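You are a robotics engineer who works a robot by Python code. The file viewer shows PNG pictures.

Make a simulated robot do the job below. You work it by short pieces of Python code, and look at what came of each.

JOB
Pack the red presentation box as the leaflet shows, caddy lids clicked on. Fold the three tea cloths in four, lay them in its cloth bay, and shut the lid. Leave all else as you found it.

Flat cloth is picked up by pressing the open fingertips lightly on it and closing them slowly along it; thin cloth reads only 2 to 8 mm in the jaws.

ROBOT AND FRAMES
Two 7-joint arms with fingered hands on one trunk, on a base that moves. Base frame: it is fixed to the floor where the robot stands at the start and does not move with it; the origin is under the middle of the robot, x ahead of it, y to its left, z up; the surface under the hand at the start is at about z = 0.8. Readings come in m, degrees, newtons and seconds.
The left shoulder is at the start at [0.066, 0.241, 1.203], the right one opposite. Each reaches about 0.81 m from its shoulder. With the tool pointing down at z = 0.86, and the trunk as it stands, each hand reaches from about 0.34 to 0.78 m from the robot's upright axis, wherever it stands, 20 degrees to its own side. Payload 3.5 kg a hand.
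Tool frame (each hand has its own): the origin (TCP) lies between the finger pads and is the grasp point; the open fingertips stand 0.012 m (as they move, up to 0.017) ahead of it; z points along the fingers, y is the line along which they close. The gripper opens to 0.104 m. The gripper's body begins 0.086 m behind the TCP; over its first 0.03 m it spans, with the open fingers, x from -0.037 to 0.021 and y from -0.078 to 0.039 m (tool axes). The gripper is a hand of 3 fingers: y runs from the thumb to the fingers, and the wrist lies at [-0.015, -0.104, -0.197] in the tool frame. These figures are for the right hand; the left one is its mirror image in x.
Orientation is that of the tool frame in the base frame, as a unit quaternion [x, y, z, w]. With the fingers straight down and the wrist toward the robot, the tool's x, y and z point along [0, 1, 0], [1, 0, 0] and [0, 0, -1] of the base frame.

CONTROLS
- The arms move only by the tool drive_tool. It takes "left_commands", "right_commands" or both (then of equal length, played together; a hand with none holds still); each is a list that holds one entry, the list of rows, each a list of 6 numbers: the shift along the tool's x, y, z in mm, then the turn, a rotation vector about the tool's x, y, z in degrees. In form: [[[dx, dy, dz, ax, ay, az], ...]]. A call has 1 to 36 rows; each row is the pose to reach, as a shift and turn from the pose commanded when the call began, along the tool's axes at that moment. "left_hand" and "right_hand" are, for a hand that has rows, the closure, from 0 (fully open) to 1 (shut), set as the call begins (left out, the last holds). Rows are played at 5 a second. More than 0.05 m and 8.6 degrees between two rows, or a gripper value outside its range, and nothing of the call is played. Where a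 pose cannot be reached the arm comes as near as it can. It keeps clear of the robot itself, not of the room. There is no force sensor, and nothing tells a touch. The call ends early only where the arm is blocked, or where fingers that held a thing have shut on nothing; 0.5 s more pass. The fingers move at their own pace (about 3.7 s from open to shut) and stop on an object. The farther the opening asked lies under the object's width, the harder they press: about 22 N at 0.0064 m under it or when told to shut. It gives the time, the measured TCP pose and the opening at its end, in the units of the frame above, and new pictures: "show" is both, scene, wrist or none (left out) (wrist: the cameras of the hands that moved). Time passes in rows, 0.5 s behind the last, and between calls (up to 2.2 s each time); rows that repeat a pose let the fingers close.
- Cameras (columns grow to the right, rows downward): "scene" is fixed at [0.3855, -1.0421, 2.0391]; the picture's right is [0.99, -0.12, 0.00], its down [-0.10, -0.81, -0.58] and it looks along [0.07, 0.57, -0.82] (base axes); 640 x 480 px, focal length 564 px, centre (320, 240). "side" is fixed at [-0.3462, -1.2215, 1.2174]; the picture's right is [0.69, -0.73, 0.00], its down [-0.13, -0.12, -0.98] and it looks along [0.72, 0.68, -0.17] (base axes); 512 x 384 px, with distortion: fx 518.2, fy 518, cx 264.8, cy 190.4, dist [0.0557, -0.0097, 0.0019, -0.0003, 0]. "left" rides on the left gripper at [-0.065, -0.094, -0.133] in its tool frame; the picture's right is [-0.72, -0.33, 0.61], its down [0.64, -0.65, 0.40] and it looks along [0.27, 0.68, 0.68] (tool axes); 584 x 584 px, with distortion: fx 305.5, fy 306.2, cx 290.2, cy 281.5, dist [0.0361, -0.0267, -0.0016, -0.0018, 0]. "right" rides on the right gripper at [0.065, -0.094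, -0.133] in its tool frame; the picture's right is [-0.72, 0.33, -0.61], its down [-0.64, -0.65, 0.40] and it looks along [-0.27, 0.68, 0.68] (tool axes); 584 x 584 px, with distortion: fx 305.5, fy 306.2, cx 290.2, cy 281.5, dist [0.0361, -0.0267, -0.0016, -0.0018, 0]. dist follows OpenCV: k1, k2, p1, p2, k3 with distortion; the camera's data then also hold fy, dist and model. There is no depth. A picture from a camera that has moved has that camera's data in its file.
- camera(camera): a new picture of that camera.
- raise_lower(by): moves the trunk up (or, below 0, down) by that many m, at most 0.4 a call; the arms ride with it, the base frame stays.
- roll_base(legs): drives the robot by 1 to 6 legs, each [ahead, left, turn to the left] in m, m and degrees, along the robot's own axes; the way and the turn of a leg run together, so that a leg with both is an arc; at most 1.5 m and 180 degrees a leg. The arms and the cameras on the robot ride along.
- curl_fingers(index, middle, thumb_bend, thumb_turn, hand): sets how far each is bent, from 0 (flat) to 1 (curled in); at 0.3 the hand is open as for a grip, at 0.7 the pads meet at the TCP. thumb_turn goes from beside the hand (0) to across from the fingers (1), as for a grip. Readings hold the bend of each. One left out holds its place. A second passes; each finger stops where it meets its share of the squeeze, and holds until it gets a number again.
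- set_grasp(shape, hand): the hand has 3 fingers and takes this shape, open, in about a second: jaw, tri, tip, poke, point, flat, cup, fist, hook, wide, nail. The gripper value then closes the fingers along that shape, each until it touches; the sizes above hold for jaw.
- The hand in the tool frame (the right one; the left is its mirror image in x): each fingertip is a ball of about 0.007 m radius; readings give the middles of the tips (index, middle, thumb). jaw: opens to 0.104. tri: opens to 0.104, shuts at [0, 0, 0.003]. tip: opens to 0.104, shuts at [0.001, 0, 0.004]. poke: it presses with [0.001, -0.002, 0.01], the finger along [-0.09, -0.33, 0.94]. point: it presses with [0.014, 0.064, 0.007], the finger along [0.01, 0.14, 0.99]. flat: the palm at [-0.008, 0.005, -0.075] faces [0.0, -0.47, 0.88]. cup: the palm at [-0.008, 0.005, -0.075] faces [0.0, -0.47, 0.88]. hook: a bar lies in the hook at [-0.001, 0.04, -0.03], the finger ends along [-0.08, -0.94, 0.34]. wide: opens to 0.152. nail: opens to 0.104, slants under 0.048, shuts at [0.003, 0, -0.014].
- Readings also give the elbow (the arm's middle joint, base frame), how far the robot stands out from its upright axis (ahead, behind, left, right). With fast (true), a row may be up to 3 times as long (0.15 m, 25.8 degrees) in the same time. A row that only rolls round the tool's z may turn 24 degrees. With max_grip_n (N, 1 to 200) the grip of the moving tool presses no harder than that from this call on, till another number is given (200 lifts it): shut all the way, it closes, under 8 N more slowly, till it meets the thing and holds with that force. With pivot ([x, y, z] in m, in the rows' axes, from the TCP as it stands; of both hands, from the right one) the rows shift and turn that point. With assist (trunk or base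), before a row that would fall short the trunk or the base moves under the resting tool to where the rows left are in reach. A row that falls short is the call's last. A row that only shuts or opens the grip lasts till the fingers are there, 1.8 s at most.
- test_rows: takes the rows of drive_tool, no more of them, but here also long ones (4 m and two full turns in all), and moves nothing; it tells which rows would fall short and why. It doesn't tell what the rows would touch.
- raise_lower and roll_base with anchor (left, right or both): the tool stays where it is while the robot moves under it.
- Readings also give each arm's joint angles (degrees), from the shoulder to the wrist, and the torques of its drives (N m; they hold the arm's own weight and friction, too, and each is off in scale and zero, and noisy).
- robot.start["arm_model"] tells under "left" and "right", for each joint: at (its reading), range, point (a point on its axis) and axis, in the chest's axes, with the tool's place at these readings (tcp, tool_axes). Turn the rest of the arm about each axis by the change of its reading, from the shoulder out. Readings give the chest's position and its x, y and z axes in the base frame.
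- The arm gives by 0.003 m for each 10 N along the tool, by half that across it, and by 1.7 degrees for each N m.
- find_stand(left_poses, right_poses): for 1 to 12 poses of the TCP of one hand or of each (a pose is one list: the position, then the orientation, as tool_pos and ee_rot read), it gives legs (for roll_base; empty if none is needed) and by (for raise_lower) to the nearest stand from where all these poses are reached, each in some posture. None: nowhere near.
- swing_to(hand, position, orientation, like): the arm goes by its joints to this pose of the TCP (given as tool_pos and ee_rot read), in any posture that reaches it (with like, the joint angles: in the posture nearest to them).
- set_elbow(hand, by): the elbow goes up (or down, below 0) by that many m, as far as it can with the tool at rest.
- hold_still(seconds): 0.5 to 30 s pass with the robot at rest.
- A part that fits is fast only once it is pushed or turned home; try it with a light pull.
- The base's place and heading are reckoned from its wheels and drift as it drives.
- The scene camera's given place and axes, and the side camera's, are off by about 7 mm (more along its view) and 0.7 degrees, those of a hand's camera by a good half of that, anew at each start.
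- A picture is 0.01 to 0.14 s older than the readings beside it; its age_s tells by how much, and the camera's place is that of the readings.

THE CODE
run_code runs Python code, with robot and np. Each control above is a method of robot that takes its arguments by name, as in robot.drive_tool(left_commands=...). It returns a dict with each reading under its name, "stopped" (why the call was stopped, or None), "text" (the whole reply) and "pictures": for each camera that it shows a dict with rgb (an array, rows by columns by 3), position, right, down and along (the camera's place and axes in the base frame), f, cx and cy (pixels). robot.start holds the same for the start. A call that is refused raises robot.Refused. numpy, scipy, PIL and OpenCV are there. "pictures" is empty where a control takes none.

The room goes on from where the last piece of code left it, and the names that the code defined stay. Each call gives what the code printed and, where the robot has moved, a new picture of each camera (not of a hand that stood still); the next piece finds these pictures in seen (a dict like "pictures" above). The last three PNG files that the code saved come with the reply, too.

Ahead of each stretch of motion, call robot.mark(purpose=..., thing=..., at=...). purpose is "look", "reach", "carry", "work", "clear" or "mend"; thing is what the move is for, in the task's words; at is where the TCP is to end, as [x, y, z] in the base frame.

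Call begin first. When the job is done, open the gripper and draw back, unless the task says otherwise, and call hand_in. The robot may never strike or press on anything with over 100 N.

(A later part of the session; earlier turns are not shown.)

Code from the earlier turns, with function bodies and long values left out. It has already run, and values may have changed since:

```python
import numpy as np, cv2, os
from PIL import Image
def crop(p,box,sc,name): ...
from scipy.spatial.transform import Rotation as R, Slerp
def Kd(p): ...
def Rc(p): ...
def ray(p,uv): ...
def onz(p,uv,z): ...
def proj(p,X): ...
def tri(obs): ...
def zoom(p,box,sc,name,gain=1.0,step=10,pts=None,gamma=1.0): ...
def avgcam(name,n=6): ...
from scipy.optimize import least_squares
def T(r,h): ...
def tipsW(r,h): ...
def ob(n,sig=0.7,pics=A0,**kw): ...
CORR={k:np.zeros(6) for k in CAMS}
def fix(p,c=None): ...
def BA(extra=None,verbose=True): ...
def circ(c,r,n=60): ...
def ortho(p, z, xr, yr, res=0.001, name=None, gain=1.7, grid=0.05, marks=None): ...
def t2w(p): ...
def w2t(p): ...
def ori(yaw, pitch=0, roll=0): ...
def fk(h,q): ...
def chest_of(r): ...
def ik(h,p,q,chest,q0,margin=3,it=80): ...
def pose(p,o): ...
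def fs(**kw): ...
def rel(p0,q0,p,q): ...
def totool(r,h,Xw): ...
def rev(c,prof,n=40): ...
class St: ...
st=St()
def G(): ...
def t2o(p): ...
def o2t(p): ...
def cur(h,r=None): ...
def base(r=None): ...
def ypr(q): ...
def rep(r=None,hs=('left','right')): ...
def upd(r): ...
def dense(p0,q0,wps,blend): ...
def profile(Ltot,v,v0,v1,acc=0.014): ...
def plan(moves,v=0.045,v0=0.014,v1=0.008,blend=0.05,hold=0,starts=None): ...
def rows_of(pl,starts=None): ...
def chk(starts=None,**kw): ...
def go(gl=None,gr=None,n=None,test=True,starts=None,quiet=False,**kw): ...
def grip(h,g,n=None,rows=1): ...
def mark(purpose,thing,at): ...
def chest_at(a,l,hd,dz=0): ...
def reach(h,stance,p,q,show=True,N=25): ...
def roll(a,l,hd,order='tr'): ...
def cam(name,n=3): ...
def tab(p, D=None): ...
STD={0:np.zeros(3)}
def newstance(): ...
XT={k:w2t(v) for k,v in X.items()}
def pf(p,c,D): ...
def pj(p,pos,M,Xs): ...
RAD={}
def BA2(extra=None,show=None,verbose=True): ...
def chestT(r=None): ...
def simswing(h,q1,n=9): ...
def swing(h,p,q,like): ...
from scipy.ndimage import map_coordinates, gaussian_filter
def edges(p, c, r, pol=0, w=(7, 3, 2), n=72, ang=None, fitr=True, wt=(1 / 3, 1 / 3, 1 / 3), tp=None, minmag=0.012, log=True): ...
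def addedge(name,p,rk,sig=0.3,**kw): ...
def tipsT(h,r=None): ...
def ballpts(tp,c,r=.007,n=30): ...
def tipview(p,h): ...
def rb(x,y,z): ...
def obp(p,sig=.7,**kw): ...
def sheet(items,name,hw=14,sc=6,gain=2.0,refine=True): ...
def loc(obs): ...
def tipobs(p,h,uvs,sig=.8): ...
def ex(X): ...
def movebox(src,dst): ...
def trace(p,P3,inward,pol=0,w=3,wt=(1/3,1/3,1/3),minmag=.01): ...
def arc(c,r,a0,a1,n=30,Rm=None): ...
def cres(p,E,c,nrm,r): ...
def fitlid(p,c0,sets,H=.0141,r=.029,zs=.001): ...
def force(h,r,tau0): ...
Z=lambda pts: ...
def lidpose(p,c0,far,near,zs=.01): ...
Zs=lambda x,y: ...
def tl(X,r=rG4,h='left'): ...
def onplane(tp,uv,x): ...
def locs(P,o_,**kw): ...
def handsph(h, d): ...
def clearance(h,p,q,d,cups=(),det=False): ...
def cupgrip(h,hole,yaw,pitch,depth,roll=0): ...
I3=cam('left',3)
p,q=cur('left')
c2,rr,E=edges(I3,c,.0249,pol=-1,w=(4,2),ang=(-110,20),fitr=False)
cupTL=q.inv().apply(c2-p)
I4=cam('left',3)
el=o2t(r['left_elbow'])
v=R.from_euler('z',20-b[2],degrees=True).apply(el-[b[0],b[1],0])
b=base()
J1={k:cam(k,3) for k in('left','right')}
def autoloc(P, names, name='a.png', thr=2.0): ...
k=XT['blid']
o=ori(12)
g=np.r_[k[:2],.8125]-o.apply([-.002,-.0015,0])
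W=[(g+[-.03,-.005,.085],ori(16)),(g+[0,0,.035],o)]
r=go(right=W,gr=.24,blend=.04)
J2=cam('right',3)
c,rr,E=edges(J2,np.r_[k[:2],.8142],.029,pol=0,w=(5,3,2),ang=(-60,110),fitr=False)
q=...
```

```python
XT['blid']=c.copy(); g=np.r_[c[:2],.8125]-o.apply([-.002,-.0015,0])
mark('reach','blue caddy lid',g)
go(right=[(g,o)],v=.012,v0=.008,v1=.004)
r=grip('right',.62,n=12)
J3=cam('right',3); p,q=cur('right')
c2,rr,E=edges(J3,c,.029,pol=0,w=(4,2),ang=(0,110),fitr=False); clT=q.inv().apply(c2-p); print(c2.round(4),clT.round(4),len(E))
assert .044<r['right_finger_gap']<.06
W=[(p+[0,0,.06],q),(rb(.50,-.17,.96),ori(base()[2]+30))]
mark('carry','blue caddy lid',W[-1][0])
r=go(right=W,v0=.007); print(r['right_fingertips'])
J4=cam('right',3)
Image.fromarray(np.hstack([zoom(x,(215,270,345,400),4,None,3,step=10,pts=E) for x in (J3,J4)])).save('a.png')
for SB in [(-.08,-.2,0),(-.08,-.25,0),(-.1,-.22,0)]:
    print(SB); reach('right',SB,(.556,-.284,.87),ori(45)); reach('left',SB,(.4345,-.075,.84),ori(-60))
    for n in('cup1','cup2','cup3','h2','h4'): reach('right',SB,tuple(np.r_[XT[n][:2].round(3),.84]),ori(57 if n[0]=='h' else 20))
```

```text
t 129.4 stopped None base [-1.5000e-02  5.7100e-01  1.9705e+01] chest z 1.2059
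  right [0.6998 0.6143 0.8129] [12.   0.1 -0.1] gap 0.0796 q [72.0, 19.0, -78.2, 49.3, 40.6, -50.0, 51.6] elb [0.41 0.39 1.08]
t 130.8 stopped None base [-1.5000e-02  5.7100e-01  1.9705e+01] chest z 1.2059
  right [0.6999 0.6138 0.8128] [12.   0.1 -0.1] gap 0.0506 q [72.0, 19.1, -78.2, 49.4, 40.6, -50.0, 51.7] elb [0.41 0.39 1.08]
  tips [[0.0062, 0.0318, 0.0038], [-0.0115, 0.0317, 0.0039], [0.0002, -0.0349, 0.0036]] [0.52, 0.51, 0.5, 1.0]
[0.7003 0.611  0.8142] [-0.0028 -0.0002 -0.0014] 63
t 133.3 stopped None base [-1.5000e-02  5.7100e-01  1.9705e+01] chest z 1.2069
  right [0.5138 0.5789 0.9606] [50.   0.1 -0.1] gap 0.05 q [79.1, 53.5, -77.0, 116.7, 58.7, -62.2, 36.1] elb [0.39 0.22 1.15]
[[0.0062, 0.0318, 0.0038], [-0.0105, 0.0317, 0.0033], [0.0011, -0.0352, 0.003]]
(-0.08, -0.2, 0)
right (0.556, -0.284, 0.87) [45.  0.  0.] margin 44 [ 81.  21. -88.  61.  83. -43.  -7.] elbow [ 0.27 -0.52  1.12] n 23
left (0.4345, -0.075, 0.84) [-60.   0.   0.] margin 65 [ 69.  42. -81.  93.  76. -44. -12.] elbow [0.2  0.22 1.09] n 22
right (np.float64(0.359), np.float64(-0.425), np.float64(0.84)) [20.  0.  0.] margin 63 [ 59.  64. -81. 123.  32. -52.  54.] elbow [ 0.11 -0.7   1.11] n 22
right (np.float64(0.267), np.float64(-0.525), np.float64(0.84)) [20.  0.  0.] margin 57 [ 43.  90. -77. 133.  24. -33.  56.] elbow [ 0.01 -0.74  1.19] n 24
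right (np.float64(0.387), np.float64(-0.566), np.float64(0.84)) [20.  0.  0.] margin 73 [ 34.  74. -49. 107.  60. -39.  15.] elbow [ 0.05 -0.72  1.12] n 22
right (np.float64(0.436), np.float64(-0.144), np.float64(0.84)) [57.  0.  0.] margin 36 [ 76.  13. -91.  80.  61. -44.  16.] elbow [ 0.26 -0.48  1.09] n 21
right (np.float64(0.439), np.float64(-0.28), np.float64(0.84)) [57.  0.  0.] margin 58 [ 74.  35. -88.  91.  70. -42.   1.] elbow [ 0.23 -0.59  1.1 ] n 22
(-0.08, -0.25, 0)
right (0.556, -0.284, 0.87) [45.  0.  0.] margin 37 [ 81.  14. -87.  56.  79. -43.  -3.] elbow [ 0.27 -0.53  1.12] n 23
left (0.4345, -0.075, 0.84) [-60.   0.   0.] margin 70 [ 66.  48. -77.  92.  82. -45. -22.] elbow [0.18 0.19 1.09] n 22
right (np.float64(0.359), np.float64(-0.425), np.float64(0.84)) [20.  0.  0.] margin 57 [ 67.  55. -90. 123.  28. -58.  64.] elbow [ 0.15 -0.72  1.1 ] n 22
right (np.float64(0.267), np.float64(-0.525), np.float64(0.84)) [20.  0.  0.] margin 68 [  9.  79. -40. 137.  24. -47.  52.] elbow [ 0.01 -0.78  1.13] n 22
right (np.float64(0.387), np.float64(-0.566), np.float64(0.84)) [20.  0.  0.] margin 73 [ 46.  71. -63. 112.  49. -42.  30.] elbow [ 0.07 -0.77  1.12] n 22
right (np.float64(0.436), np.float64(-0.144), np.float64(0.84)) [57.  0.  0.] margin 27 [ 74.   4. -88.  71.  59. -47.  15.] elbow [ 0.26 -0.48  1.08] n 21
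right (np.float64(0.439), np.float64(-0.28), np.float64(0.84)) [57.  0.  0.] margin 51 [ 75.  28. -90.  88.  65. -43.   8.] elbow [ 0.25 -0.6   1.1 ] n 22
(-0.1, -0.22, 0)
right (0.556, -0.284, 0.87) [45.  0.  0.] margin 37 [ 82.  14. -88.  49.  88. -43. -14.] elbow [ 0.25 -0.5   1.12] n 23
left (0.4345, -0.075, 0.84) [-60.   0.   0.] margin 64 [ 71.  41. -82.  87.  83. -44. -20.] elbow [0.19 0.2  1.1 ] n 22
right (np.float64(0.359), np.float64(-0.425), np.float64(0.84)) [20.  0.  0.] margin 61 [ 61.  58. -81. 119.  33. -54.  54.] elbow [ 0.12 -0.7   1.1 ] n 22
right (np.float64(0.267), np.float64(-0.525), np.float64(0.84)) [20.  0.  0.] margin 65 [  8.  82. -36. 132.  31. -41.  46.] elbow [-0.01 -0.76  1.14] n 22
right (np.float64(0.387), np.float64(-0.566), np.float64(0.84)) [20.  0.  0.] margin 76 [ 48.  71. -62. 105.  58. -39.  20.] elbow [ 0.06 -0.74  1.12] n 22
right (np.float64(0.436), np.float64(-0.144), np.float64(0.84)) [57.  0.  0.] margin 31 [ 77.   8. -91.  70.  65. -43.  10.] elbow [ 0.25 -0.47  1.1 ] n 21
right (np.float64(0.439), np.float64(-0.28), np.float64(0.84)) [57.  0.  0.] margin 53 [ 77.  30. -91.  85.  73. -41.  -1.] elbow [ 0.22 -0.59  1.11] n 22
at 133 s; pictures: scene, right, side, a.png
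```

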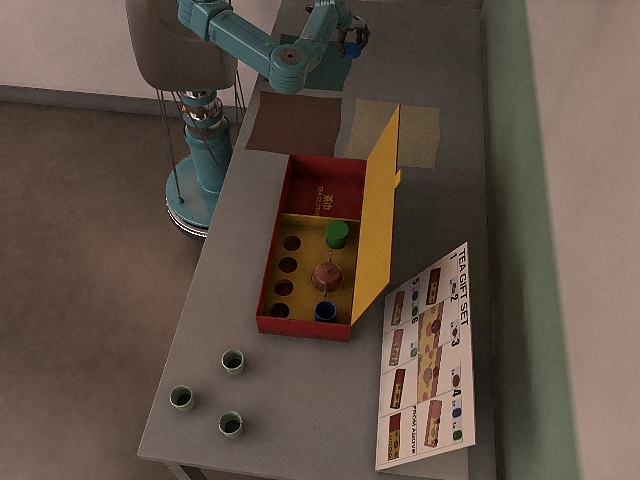

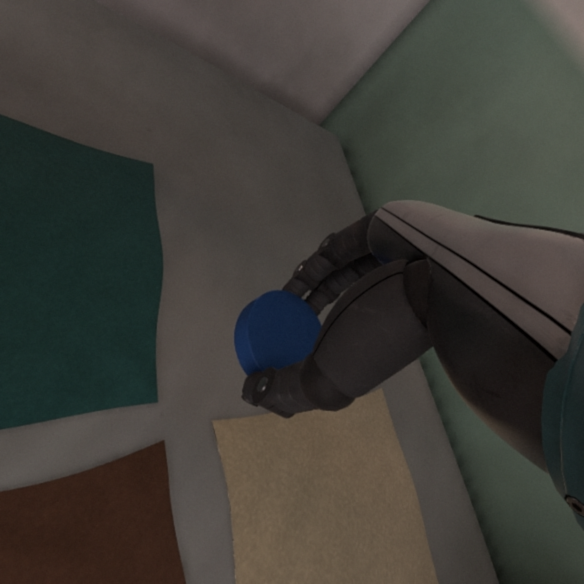

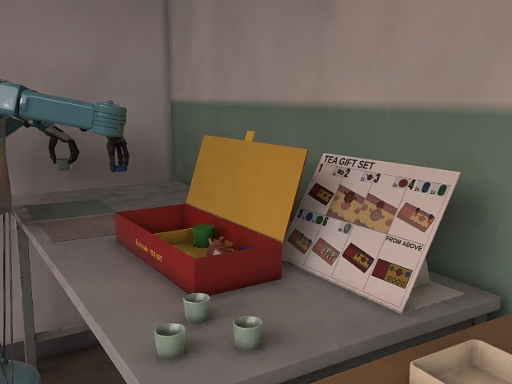

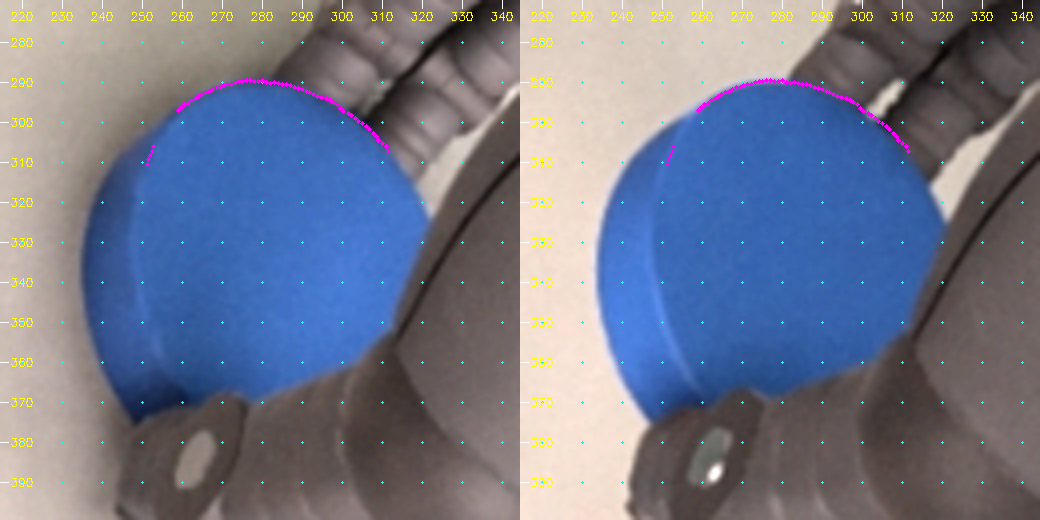

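```python
mark('carry','blue caddy lid',(.556,-.284,.87))
r=roll(-.08,-.2,0,order='arc'); newstance()
K1={k:cam(k,3) for k in('left','right')}
o_=autoloc(K1,dict(right=['FR','FRb','BR','TL','TR','DB'],left=['FR','BR','LR','TR','DB']))
rep()
```

```text
[[-0.1968, -0.7523, -19.7046]]
t 137.6 stopped None base [-0.07  -0.198 -0.095] chest z 1.2068
  left [ 0.407  -0.0525  0.96  ] [-45.   -0.1   0.1] gap 0.0374 q [45.4, 34.5, -32.0, 117.2, 54.0, -86.8, 4.8] elb [0.17 0.2  1.02]
  right [ 0.4291 -0.3658  0.9602] [30.2 -0.1 -0.1] gap 0.0502 q [79.0, 53.5, -77.0, 116.7, 58.7, -62.1, 36.1] elb [ 0.19 -0.66  1.15]
using [('r', 'FRb'), ('r', 'BR'), ('l', 'FR'), ('l', 'BR'), ('l', 'LR'), ('l', 'DB')]
D [-4.7  6.5] 1.42 res [ 0.6 -0.7 -1.4 -0.8  0.7 -2.4 -0.8  0.2 -0.6 -1.2 -0.3 -0.6] base [-0.074 -0.19  -0.191]
t 137.6 stopped None base [-0.074 -0.19  -0.191] chest z 1.2068
  left [ 0.4039 -0.0454  0.96  ] [-45.1  -0.1   0.1] gap 0.0374 q [45.4, 34.5, -32.0, 117.2, 54.0, -86.8, 4.8] elb [0.17 0.21 1.02]
  right [ 0.4255 -0.3587  0.9602] [30.1 -0.1 -0.1] gap 0.0502 q [79.0, 53.5, -77.0, 116.7, 58.7, -62.1, 36.1] elb [ 0.18 -0.66  1.15]
at 138 s; pictures: scene, right, left, side, a.png
```

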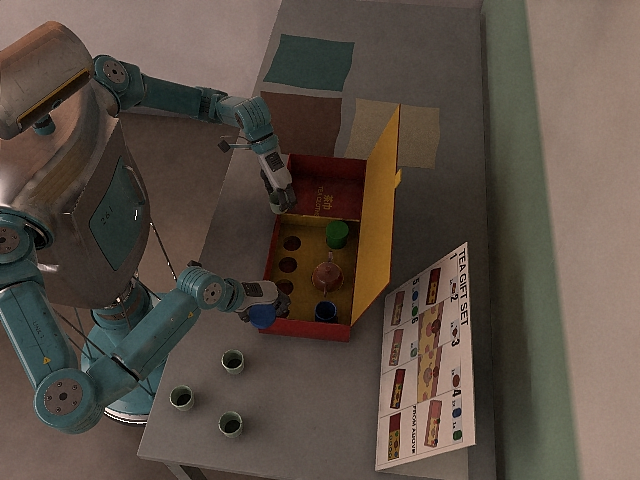

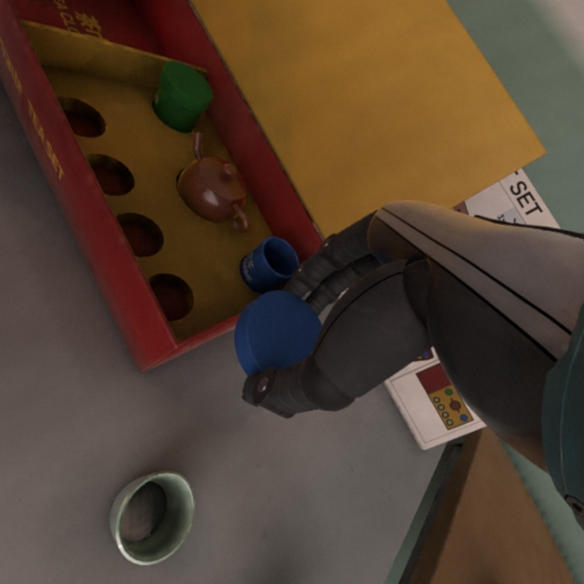

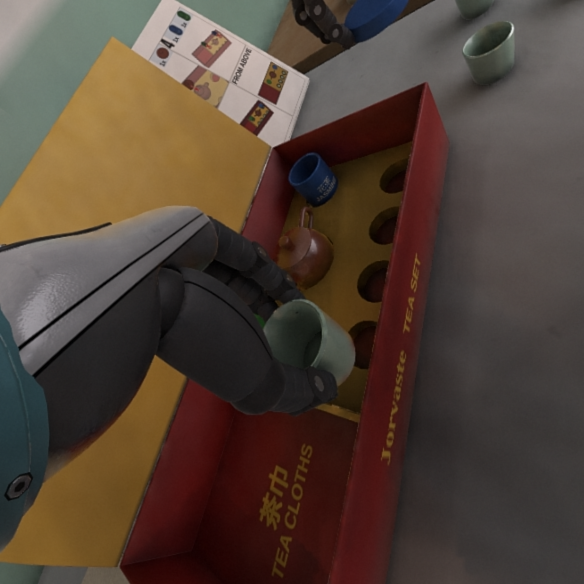

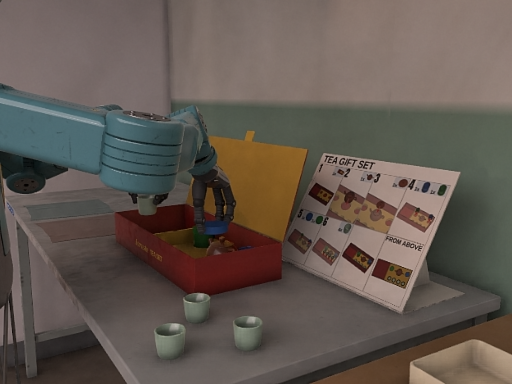

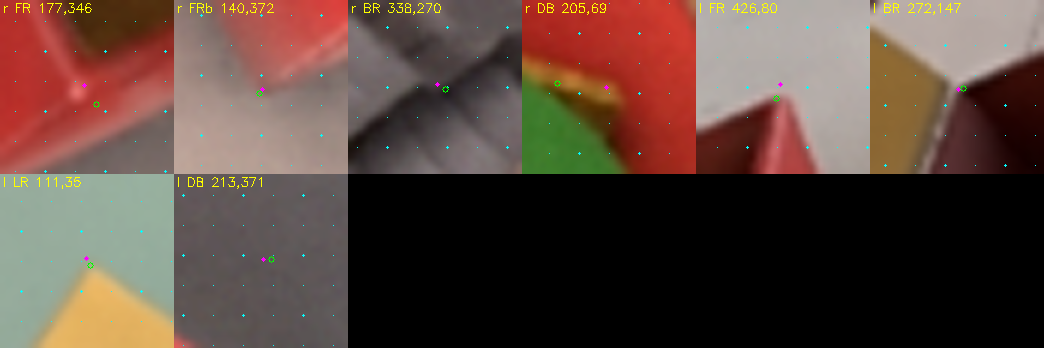

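```python
def locE(items):
    def f(D):
        out=[]
        for p,E,c,r in items:
            pos,M=pf(p,CORR[p['name']],D); nn=cv2.undistortPoints(np.array(E,float).reshape(-1,1,2),*Kd(p)).reshape(-1,2)
            v=np.c_[nn,np.ones(len(nn))]@M.T; t=(c[2]-pos[2])/v[:,2]; W=pos+v*t[:,None]
            out.append((np.linalg.norm((W-c)[:,:2],axis=1)-r)/t*p['f']/.4)
        return np.r_[np.concatenate(out),(D-st.D)/.02]
    s=least_squares(f,st.D,loss='cauchy',x_scale=1e-3); st.D=s.x.copy(); STD[st.stance]=s.x.copy()
    print('D',(s.x[:2]*1000).round(1),np.degrees(s.x[2]).round(2),'med',np.median(np.abs(s.fun)).round(2),base().round(4))
it=[]
for c_,ns in(('right',('h1','h2','h3','h4')),('left',('h2','h3','h4'))):
    for n in ns:
        c,rr,E=edges(K1[c_],XT[n],RAD['hc'],pol=1,w=(3,2),fitr=False,ang=(-85,85)); it.append((K1[c_],E,XT[n],RAD['hc'])); print(c_,n,(c-XT[n]).round(4),len(E))
locE(it)
def rim2(ps,c0,r,pol=1,angs=None,w=(4,2),wt=(1/3,1/3,1/3)):
    Es=[edges(p,c0,r,pol=pol,w=w,fitr=False,ang=a,wt=wt) for p,a in zip(ps,angs or [None]*len(ps))]
    print([e[0].round(4) for e in Es],[len(e[2]) for e in Es])
    s=least_squares(lambda x:np.concatenate([cres(p,e[2],x,np.array([0,0,1.]),r)/.4 for p,e in zip(ps,Es)]),c0,loss='cauchy',x_scale=1e-3); print('->',s.x.round(4)); return s.x,[e[2] for e in Es]
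cB,Es=rim2([K1['right'],K1['left']],XT['cadB'],.0227)
c1,Es1=rim2([K1['right'],K1['left']],XT['cup1'],.0249,pol=-1,angs=[(-120,80),(170,330)])
Image.fromarray(np.hstack([zoom(K1['right'],(225,220,325,320),6,None,3,step=0,pts=Es[0]),zoom(K1['left'],(265,130,365,230),6,None,3,step=0,pts=Es[1])])).save('a.png')
```

```text
right h1 [0.0013 0.0004 0.    ] 72
right h2 [0.0011 0.0003 0.    ] 72
right h3 [0.0008 0.0005 0.    ] 72
right h4 [0.0002 0.0004 0.    ] 72
left h2 [0.0015 0.0005 0.    ] 72
left h3 [0.0009 0.0003 0.    ] 72
left h4 [0.0006 0.0006 0.    ] 72
D [-2.3  8.6] 1.12 med 0.34 [-0.0745 -0.1929  0.0997]
[array([ 0.5527, -0.2857,  0.868 ]), array([ 0.5525, -0.2844,  0.868 ])] [68, 64]
-> [ 0.5538 -0.2854  0.8669]
[array([ 0.3581, -0.4258,  0.8421]), array([ 0.3587, -0.4248,  0.8421])] [69, 40]
-> [ 0.3586 -0.4262  0.8411]
at 138 s; pictures: a.png
```

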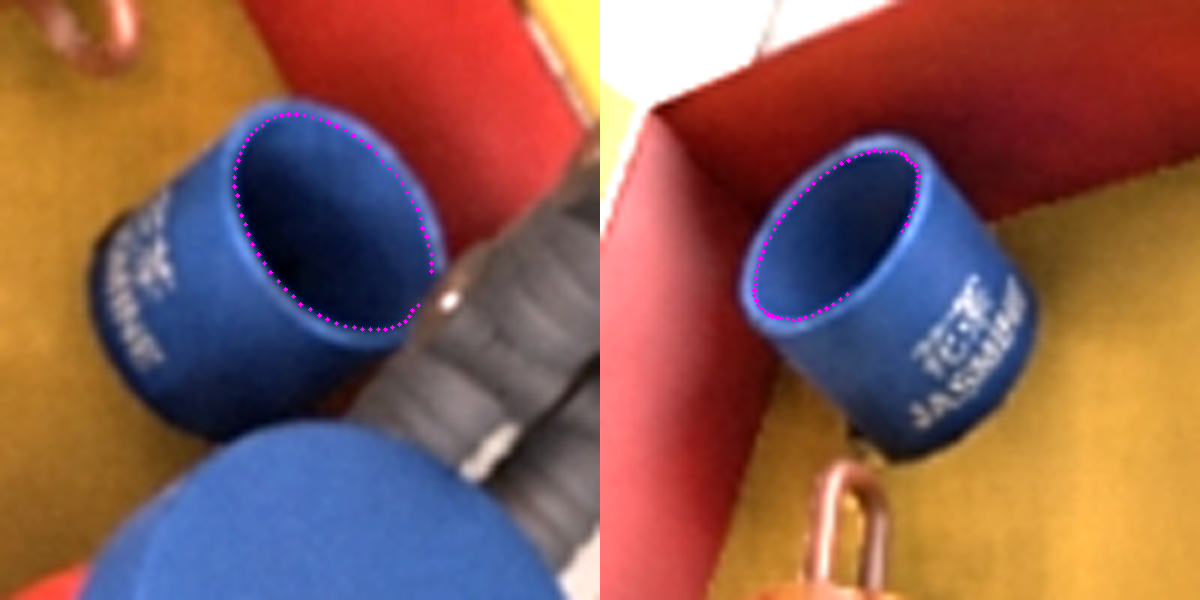

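```python
XT['cadB']=cB.copy(); o=ori(45); clT=np.array([-.0025,-.0006,0]); g=np.r_[cB[:2],.889]-o.apply(clT)
mark('carry','blue caddy lid',g)
r=go(right=[(g+[-.012,-.004,.055],o),(g,o)],v=.035,v1=.005,blend=.025); print(r['right_fingertips'])
K2={k:cam(k,4) for k in('left','right')}
p,q=cur('right'); top=p+q.apply(clT+[0,0,-.0014]); bot=top-[0,0,.0141]
pts=np.vstack([circ(top,.029,40),circ(bot,.029,40),circ(cB+[0,0,.001],.025,40)])
zoom(K2['right'],(200,275,340,415),6,'a.png',3,step=0,pts=proj(tab(K2['right']),pts))
zoom(K2['left'],(255,115,355,215),9,'b.png',3,step=0,pts=proj(tab(K2['left']),pts))
```

```text
t 139.6 stopped None base [-0.075 -0.193  0.1  ] chest z 1.2065
  right [ 0.5526 -0.2837  0.8891] [45.  -0.1 -0.1] gap 0.05 q [78.0, 24.6, -78.7, 67.1, 75.4, -49.1, -4.4] elb [ 0.26 -0.53  1.12]
[[0.0062, 0.0318, 0.0038], [-0.0105, 0.0317, 0.0033], [0.0003, -0.0355, 0.0032]]
at 140 s; pictures: scene, right, side, a.png, b.png
```

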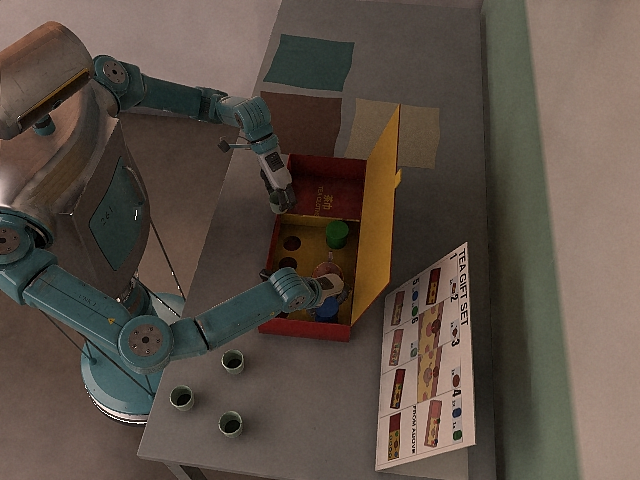

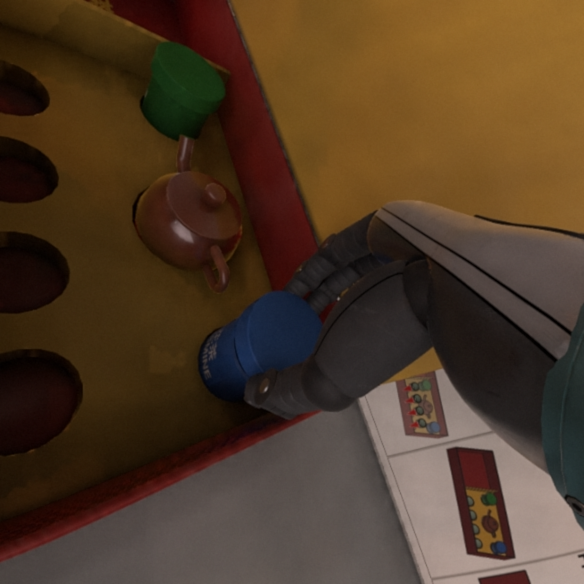

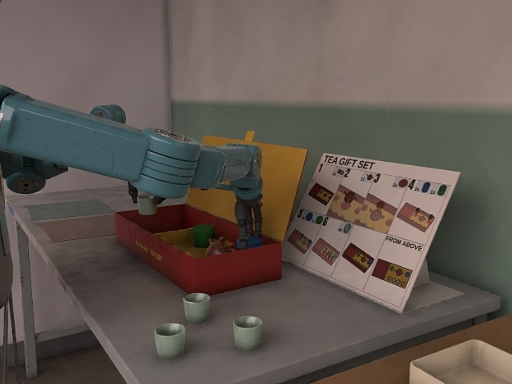

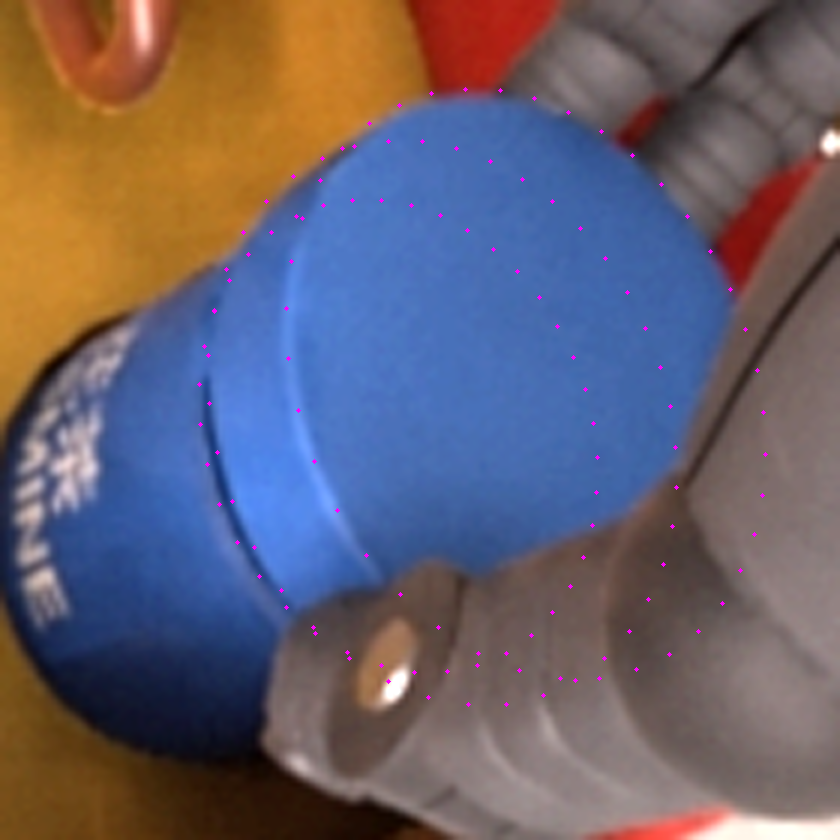

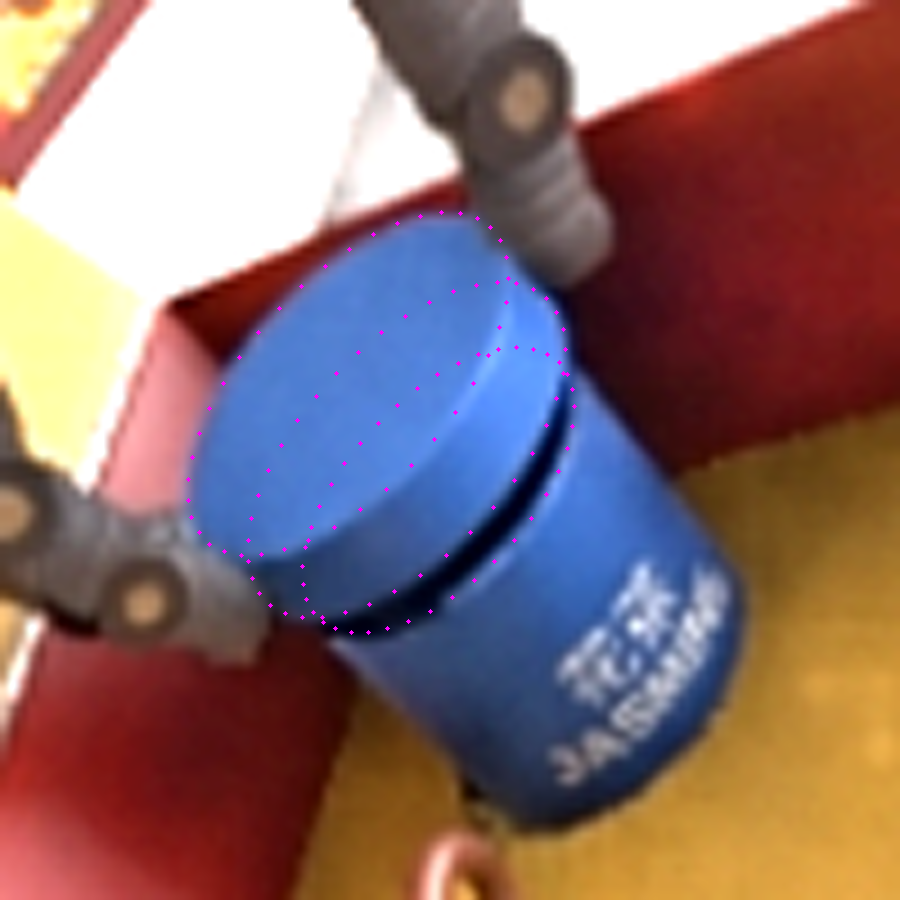

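```python
pR,pL=K2['right'],K2['left']
sets=[(pR,trace(pR,arc(top,.029,25,125),top,0,2),0),(pR,trace(pR,arc(bot,.029,165,205),bot,-1,2),1),
      (pL,trace(pL,arc(top,.029,-100,30),top,0,2),0),(pL,trace(pL,arc(bot,.029,85,175),bot,-1,2),1)]
def f(x):
    n=np.array([x[3],x[4],1]);n/=np.linalg.norm(n)
    return np.r_[np.concatenate([cres(p,E,x[:3]-n*x[6]*k,n,x[5])/.4 for p,E,k in sets]),(x[5]-.029)/.0002,(x[6]-.014)/.0003]
s=least_squares(f,np.r_[top,0,0,.029,.014],loss='cauchy',x_scale=1e-3); x=s.x; n=np.array([x[3],x[4],1])
print('lid top',x[:3].round(4),'tilt',np.degrees(x[3:5]).round(2),x[5:].round(4),'bottom',(x[:3]-n*x[6]).round(4),np.median(np.abs(s.fun)))
cs=[(pR,trace(pR,arc(cB,.0227,175,205),cB,1,1.5)),(pL,trace(pL,arc(cB,.0227,90,180),cB,1,2))]
s2=least_squares(lambda y:np.concatenate([cres(p,E,np.r_[y,cB[2]],np.array([0,0,1.]),.0227)/.4 for p,E in cs]),cB[:2],loss='cauchy',x_scale=1e-3); print('caddy',s2.x.round(4),cB.round(4))
print(tipsT('right').round(4),np.linalg.norm((tipsT('right')-x[:3])[:,:2],axis=1))
zoom(pR,(200,275,340,415),6,'a.png',3,step=0,pts=np.vstack([sets[0][1],sets[1][1],cs[0][1]]))
zoom(pL,(255,115,355,215),9,'b.png',3,step=0,pts=np.vstack([sets[2][1],sets[3][1],cs[1][1]]))
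```

```text
lid top [ 0.5543 -0.286   0.8903] tilt [-0.71  1.62] [0.0291 0.0142] bottom [ 0.5545 -0.2864  0.8761] 0.3941058372739732
Traceback (most recent call last):
  File "code76", line 11, in <module>
    s2=least_squares(lambda y:np.concatenate([cres(p,E,np.r_[y,cB[2]],np.array([0,0,1.]),.0227)/.4 for p,E in cs]),cB[:2],loss='cauchy',x_scale=1e-3); print('caddy',s2.x.round(4),cB.round(4))
  File "code76", line 11, in <lambda>
    s2=least_squares(lambda y:np.concatenate([cres(p,E,np.r_[y,cB[2]],np.array([0,0,1.]),.0227)/.4 for p,E in cs]),cB[:2],loss='cauchy',x_scale=1e-3); print('caddy',s2.x.round(4),cB.round(4))
                                              ~~~~^^^^^^^^^^^^^^^^^^^^^^^^^^^^^^^^^^^^^^^^^^^^^
  File "code55", line 14, in cres
    tp=tab(p); v=ray(tp,E); t=((c-tp['position'])@nrm)/(v@nrm); W=tp['position']+v*t[:,None]
                 ~~~^^^^^^
  File "code2", line 11, in ray
    n=cv2.undistortPoints(np.array(uv,float).reshape(-1,1,2),K,d).reshape(-1,2)
      ~~~~~~~~~~~~~~~~~~~^^^^^^^^^^^^^^^^^^^^^^^^^^^^^^^^^^^^^^^^
cv2.error: OpenCV(4.12.0) /io/opencv/modules/calib3d/src/undistort.dispatch.cpp:347: error: (-215:Assertion failed) CV_IS_MAT(_src) && CV_IS_MAT(_dst) && (_src->rows == 1 || _src->cols == 1) && (_dst->rows == 1 || _dst->cols == 1) && _src->cols + _src->rows - 1 == _dst->rows + _dst->cols - 1 && (CV_MAT_TYPE(_src->type) == CV_32FC2 || CV_MAT_TYPE(_src->type) == CV_64FC2) && (CV_MAT_TYPE(_dst->type) == CV_32FC2 || CV_MAT_TYPE(_dst->type) == CV_64FC2) in function 'cvUndistortPointsInternal'
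at 140 s; pictures: none, as the robot has not moved
```

```python
for n_ in('h2','h3','h4'): print(n_,(edges(pR,XT[n_],RAD['hc'],pol=1,w=(3,2),fitr=False,ang=(-85,85))[0]-XT[n_]).round(4))
print(edges(pL,cB,.0227,pol=1,w=(2,2),fitr=False,ang=(90,180))[0].round(4),cB.round(4))
print(edges(pR,cB,.0227,pol=1,w=(3,2),fitr=False,ang=(165,205))[0].round(4))
print(tipsT('right').round(4),np.linalg.norm((tipsT('right')-x[:3])[:,:2],axis=1))
zoom(pR,(200,275,340,415),6,'a.png',3,step=0,pts=np.vstack([sets[0][1],sets[1][1]]))
zoom(pL,(255,115,355,215),9,'b.png',3,step=0,pts=np.vstack([sets[2][1],sets[3][1],cs[1][1]]))
```

```text
h2 [ 0.0002 -0.0003  0.    ]
h3 [ 0.     -0.0003  0.    ]
h4 [-0.     -0.0003  0.    ]
[ 0.5547 -0.2861  0.8669] [ 0.5538 -0.2854  0.8669]
[ 0.5523 -0.2862  0.8669]
[[ 0.5707 -0.2569  0.8852]
 [ 0.5824 -0.2687  0.8858]
 [ 0.5273 -0.3086  0.886 ]] [0.03344076 0.03298942 0.03524953]
at 140 s; pictures: a.png, b.png
```

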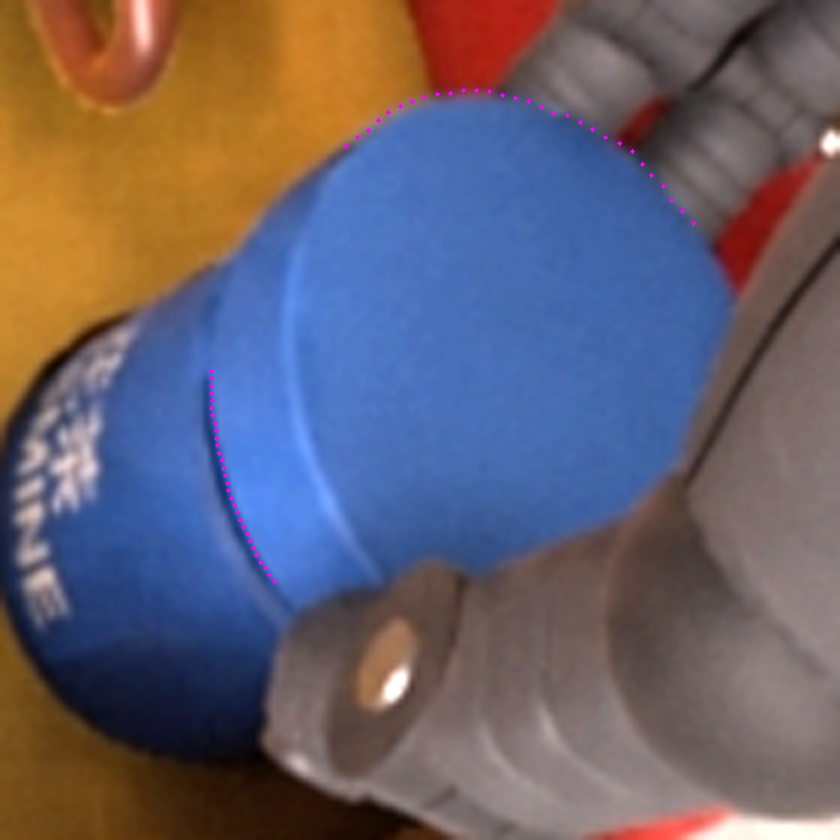

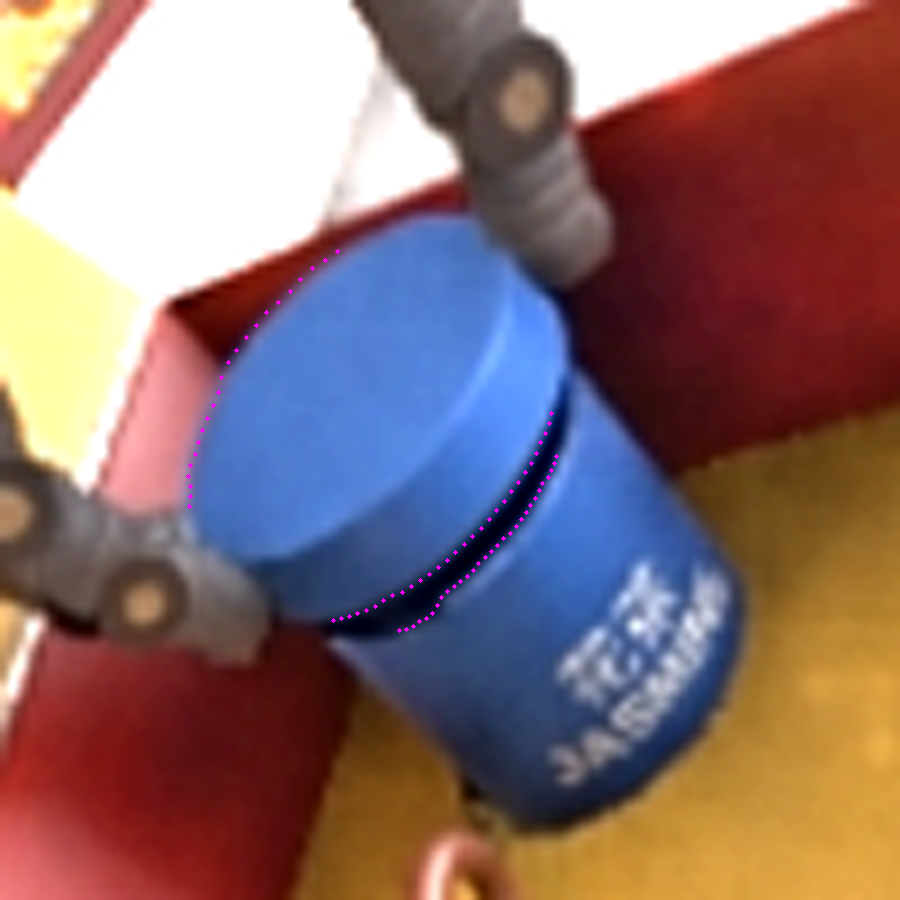

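```python
p,q=cur('right'); tau0=st.r['right_joint torques']
g=np.array([p[0]-.0005,p[1]+.0006,.8712])
mark('work','blue caddy lid',g)
r=go(right=[((g[0],g[1],.885),q),(g,q)],v=.004,v0=.004,v1=.003,blend=.002)
print('F',force('right',r,tau0).round(1),r['right_fingertips'])
K3={k:cam(k,4) for k in('left','right')}
zoom(K3['right'],(200,275,340,415),6,'a.png',3,step=0,pts=np.vstack([sets[0][1],sets[1][1]]))
zoom(K3['left'],(255,115,355,215),9,'b.png',3,step=0,pts=proj(tab(K3['left']),circ(np.r_[cB[:2],.872],.029,40)))
```

```text
t 141.1 stopped None base [-0.075 -0.193  0.1  ] chest z 1.2065
  right [ 0.5516 -0.2833  0.8709] [44.9 -0.1 -0.1] gap 0.0502 q [76.2, 23.9, -78.8, 65.6, 74.7, -47.4, -5.3] elb [ 0.26 -0.53  1.11]
F [-2.1 -1.9  1.9] [[0.0062, 0.0318, 0.0038], [-0.0105, 0.0317, 0.0033], [0.0011, -0.0352, 0.0041]]
at 141 s; pictures: scene, right, side, a.png, b.png
```

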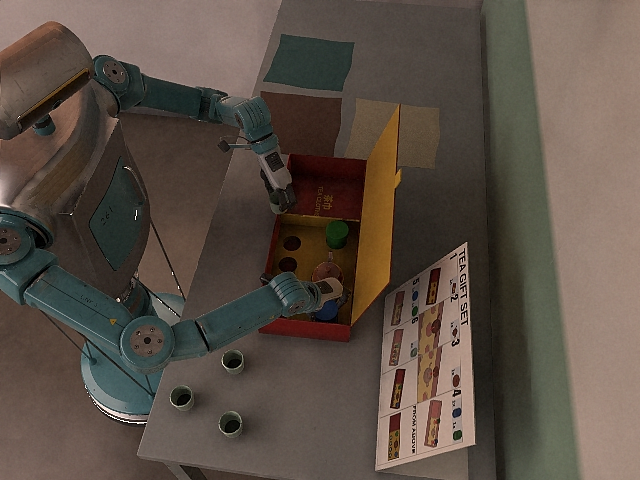

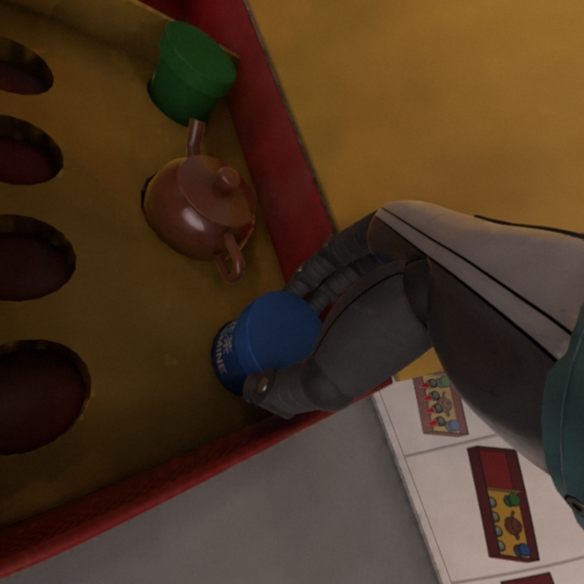

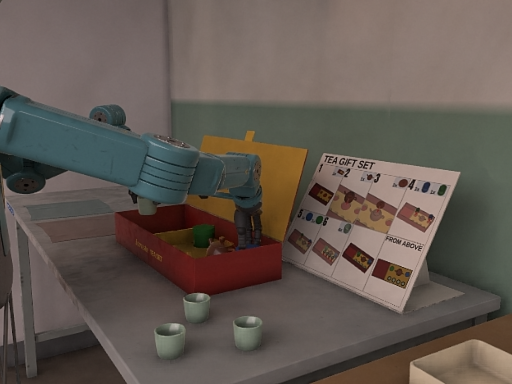

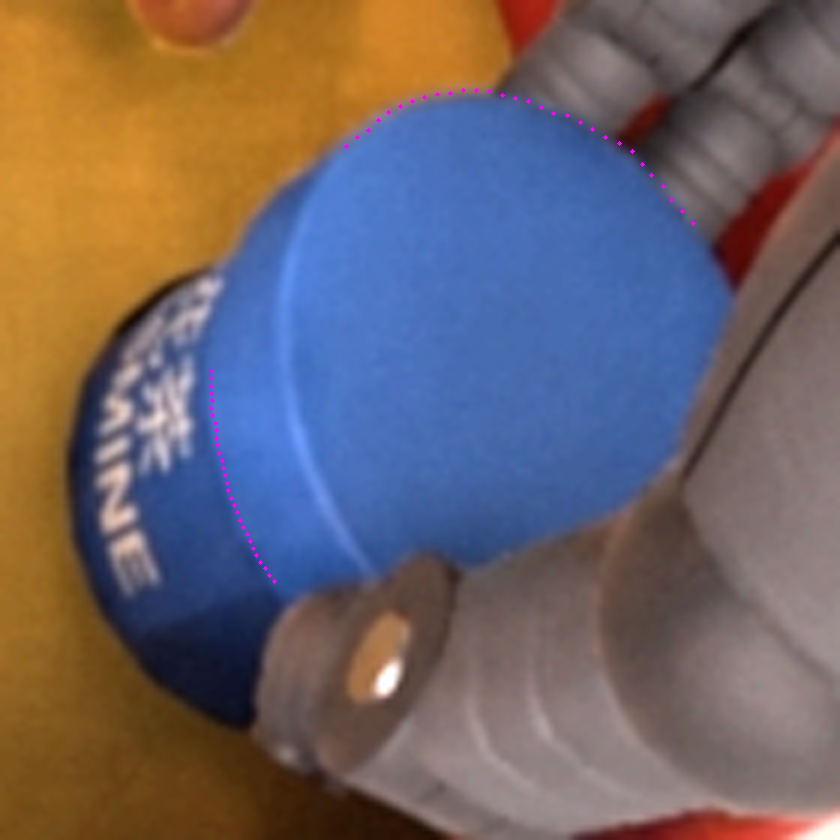

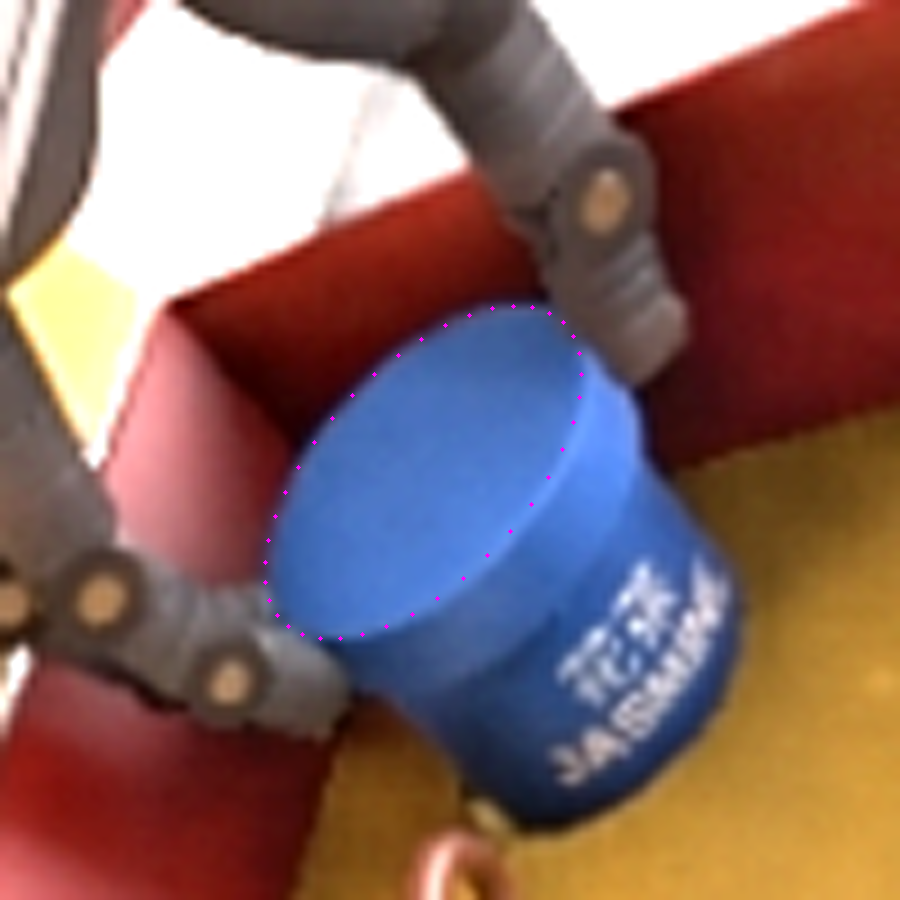

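```python
p,q=cur('right'); o=ori(45)
mark('work','blue caddy lid',np.r_[cB[:2],.87])
grip('right',.41)
up=np.r_[cB[:2],.891]-o.apply([-.001,0,0])
go(right=[(np.r_[p[:2],.885],o),(up,o)],v=.015,v0=.008,blend=.005)
grip('right',1.0,n=25)
K4={k:cam(k,4) for k in('left',)}
p,q=cur('right'); tau0=st.r['right_joint torques']; g=np.r_[up[:2],.8675]
r=go(right=[(g,o)],v=.004,v0=.005,v1=.002,hold=1); cmdR=(g,o)
print('F',force('right',r,tau0).round(1),tipsT('right').round(4))
K5={k:cam(k,4) for k in('left',)}
go(right=[(np.r_[g[:2],.891],o)],starts={'right':cmdR},v=.012,v0=.012,v1=.008)
grip('right',.37)
K6={k:cam(k,4) for k in('left','right')}
Image.fromarray(np.hstack([zoom(x['left'],(275,135,345,215),6,None,3,step=0,pts=proj(tab(K3['left']),circ(np.r_[cB[:2],.872],.029,30))) for x in (K4,K5,K6)])).save('a.png')
for x in (K4,K6): print(edges(x['left'],np.r_[cB[:2],.858],.029,pol=-1,w=(3,2),fitr=False,ang=(90,170))[0].round(4))
```

```text
t 142.3 stopped None base [-0.075 -0.193  0.1  ] chest z 1.2065
  right [ 0.5514 -0.2832  0.871 ] [44.9 -0.1 -0.1] gap 0.0611 q [76.2, 23.9, -78.8, 65.7, 74.7, -47.4, -5.3] elb [ 0.26 -0.53  1.11]
  tips [[0.0066, 0.0371, 0.0039], [-0.0109, 0.0377, 0.0043], [0.0, -0.0387, 0.0032]] [0.46, 0.47, 0.47, 0.99]
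t 143.3 stopped None base [-0.075 -0.193  0.1  ] chest z 1.2065
  right [ 0.5534 -0.2854  0.8914] [44.9 -0.1 -0.1] gap 0.0611 q [77.9, 24.7, -77.9, 67.1, 75.2, -49.6, -4.7] elb [ 0.26 -0.53  1.12]
t 146.3 stopped None base [-0.075 -0.193  0.1  ] chest z 1.2065
  right [ 0.5532 -0.2853  0.8909] [44.9 -0.1 -0.1] gap 0.0 q [77.8, 24.7, -78.0, 67.1, 75.2, -49.6, -4.7] elb [ 0.26 -0.53  1.11]
  tips [[0.0056, 0.0006, 0.0026], [-0.0113, 0.0018, 0.0018], [-0.0015, -0.0065, 0.0023]] [0.7, 0.72, 0.7, 1.0]
t 148.6 stopped None base [-0.074 -0.193  0.1  ] chest z 1.2067
  right [ 0.5556 -0.284   0.8819] [44.8  0.9 -0.2] gap 0.0 q [76.5, 23.9, -77.5, 65.3, 74.9, -47.8, -6.1] elb [ 0.26 -0.53  1.11]
F [-0.9 -3.4 21.7] [[ 0.5513 -0.2794  0.8788]
 [ 0.5646 -0.2918  0.8789]
 [ 0.555  -0.2892  0.8807]]
t 149.5 stopped None base [-0.075 -0.193  0.1  ] chest z 1.2064
  right [ 0.5528 -0.2841  0.8914] [45.   0.1 -0.1] gap 0.0 q [77.4, 24.7, -77.3, 67.5, 74.5, -49.8, -4.6] elb [ 0.26 -0.53  1.11]
t 150.8 stopped None base [-0.075 -0.193  0.1  ] chest z 1.2065
  right [ 0.553  -0.2843  0.8914] [45.   0.1  0.1] gap 0.068 q [77.4, 24.7, -77.2, 67.4, 74.6, -49.8, -4.7] elb [ 0.26 -0.53  1.11]
  tips [[0.0074, 0.0399, 0.0032], [-0.0111, 0.0402, 0.0039], [0.0001, -0.0418, 0.0023]] [0.44, 0.45, 0.44, 0.99]
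[ 0.5529 -0.2849  0.858 ]
[ 0.5536 -0.2821  0.858 ]
at 151 s; pictures: scene, right, side, a.png
```

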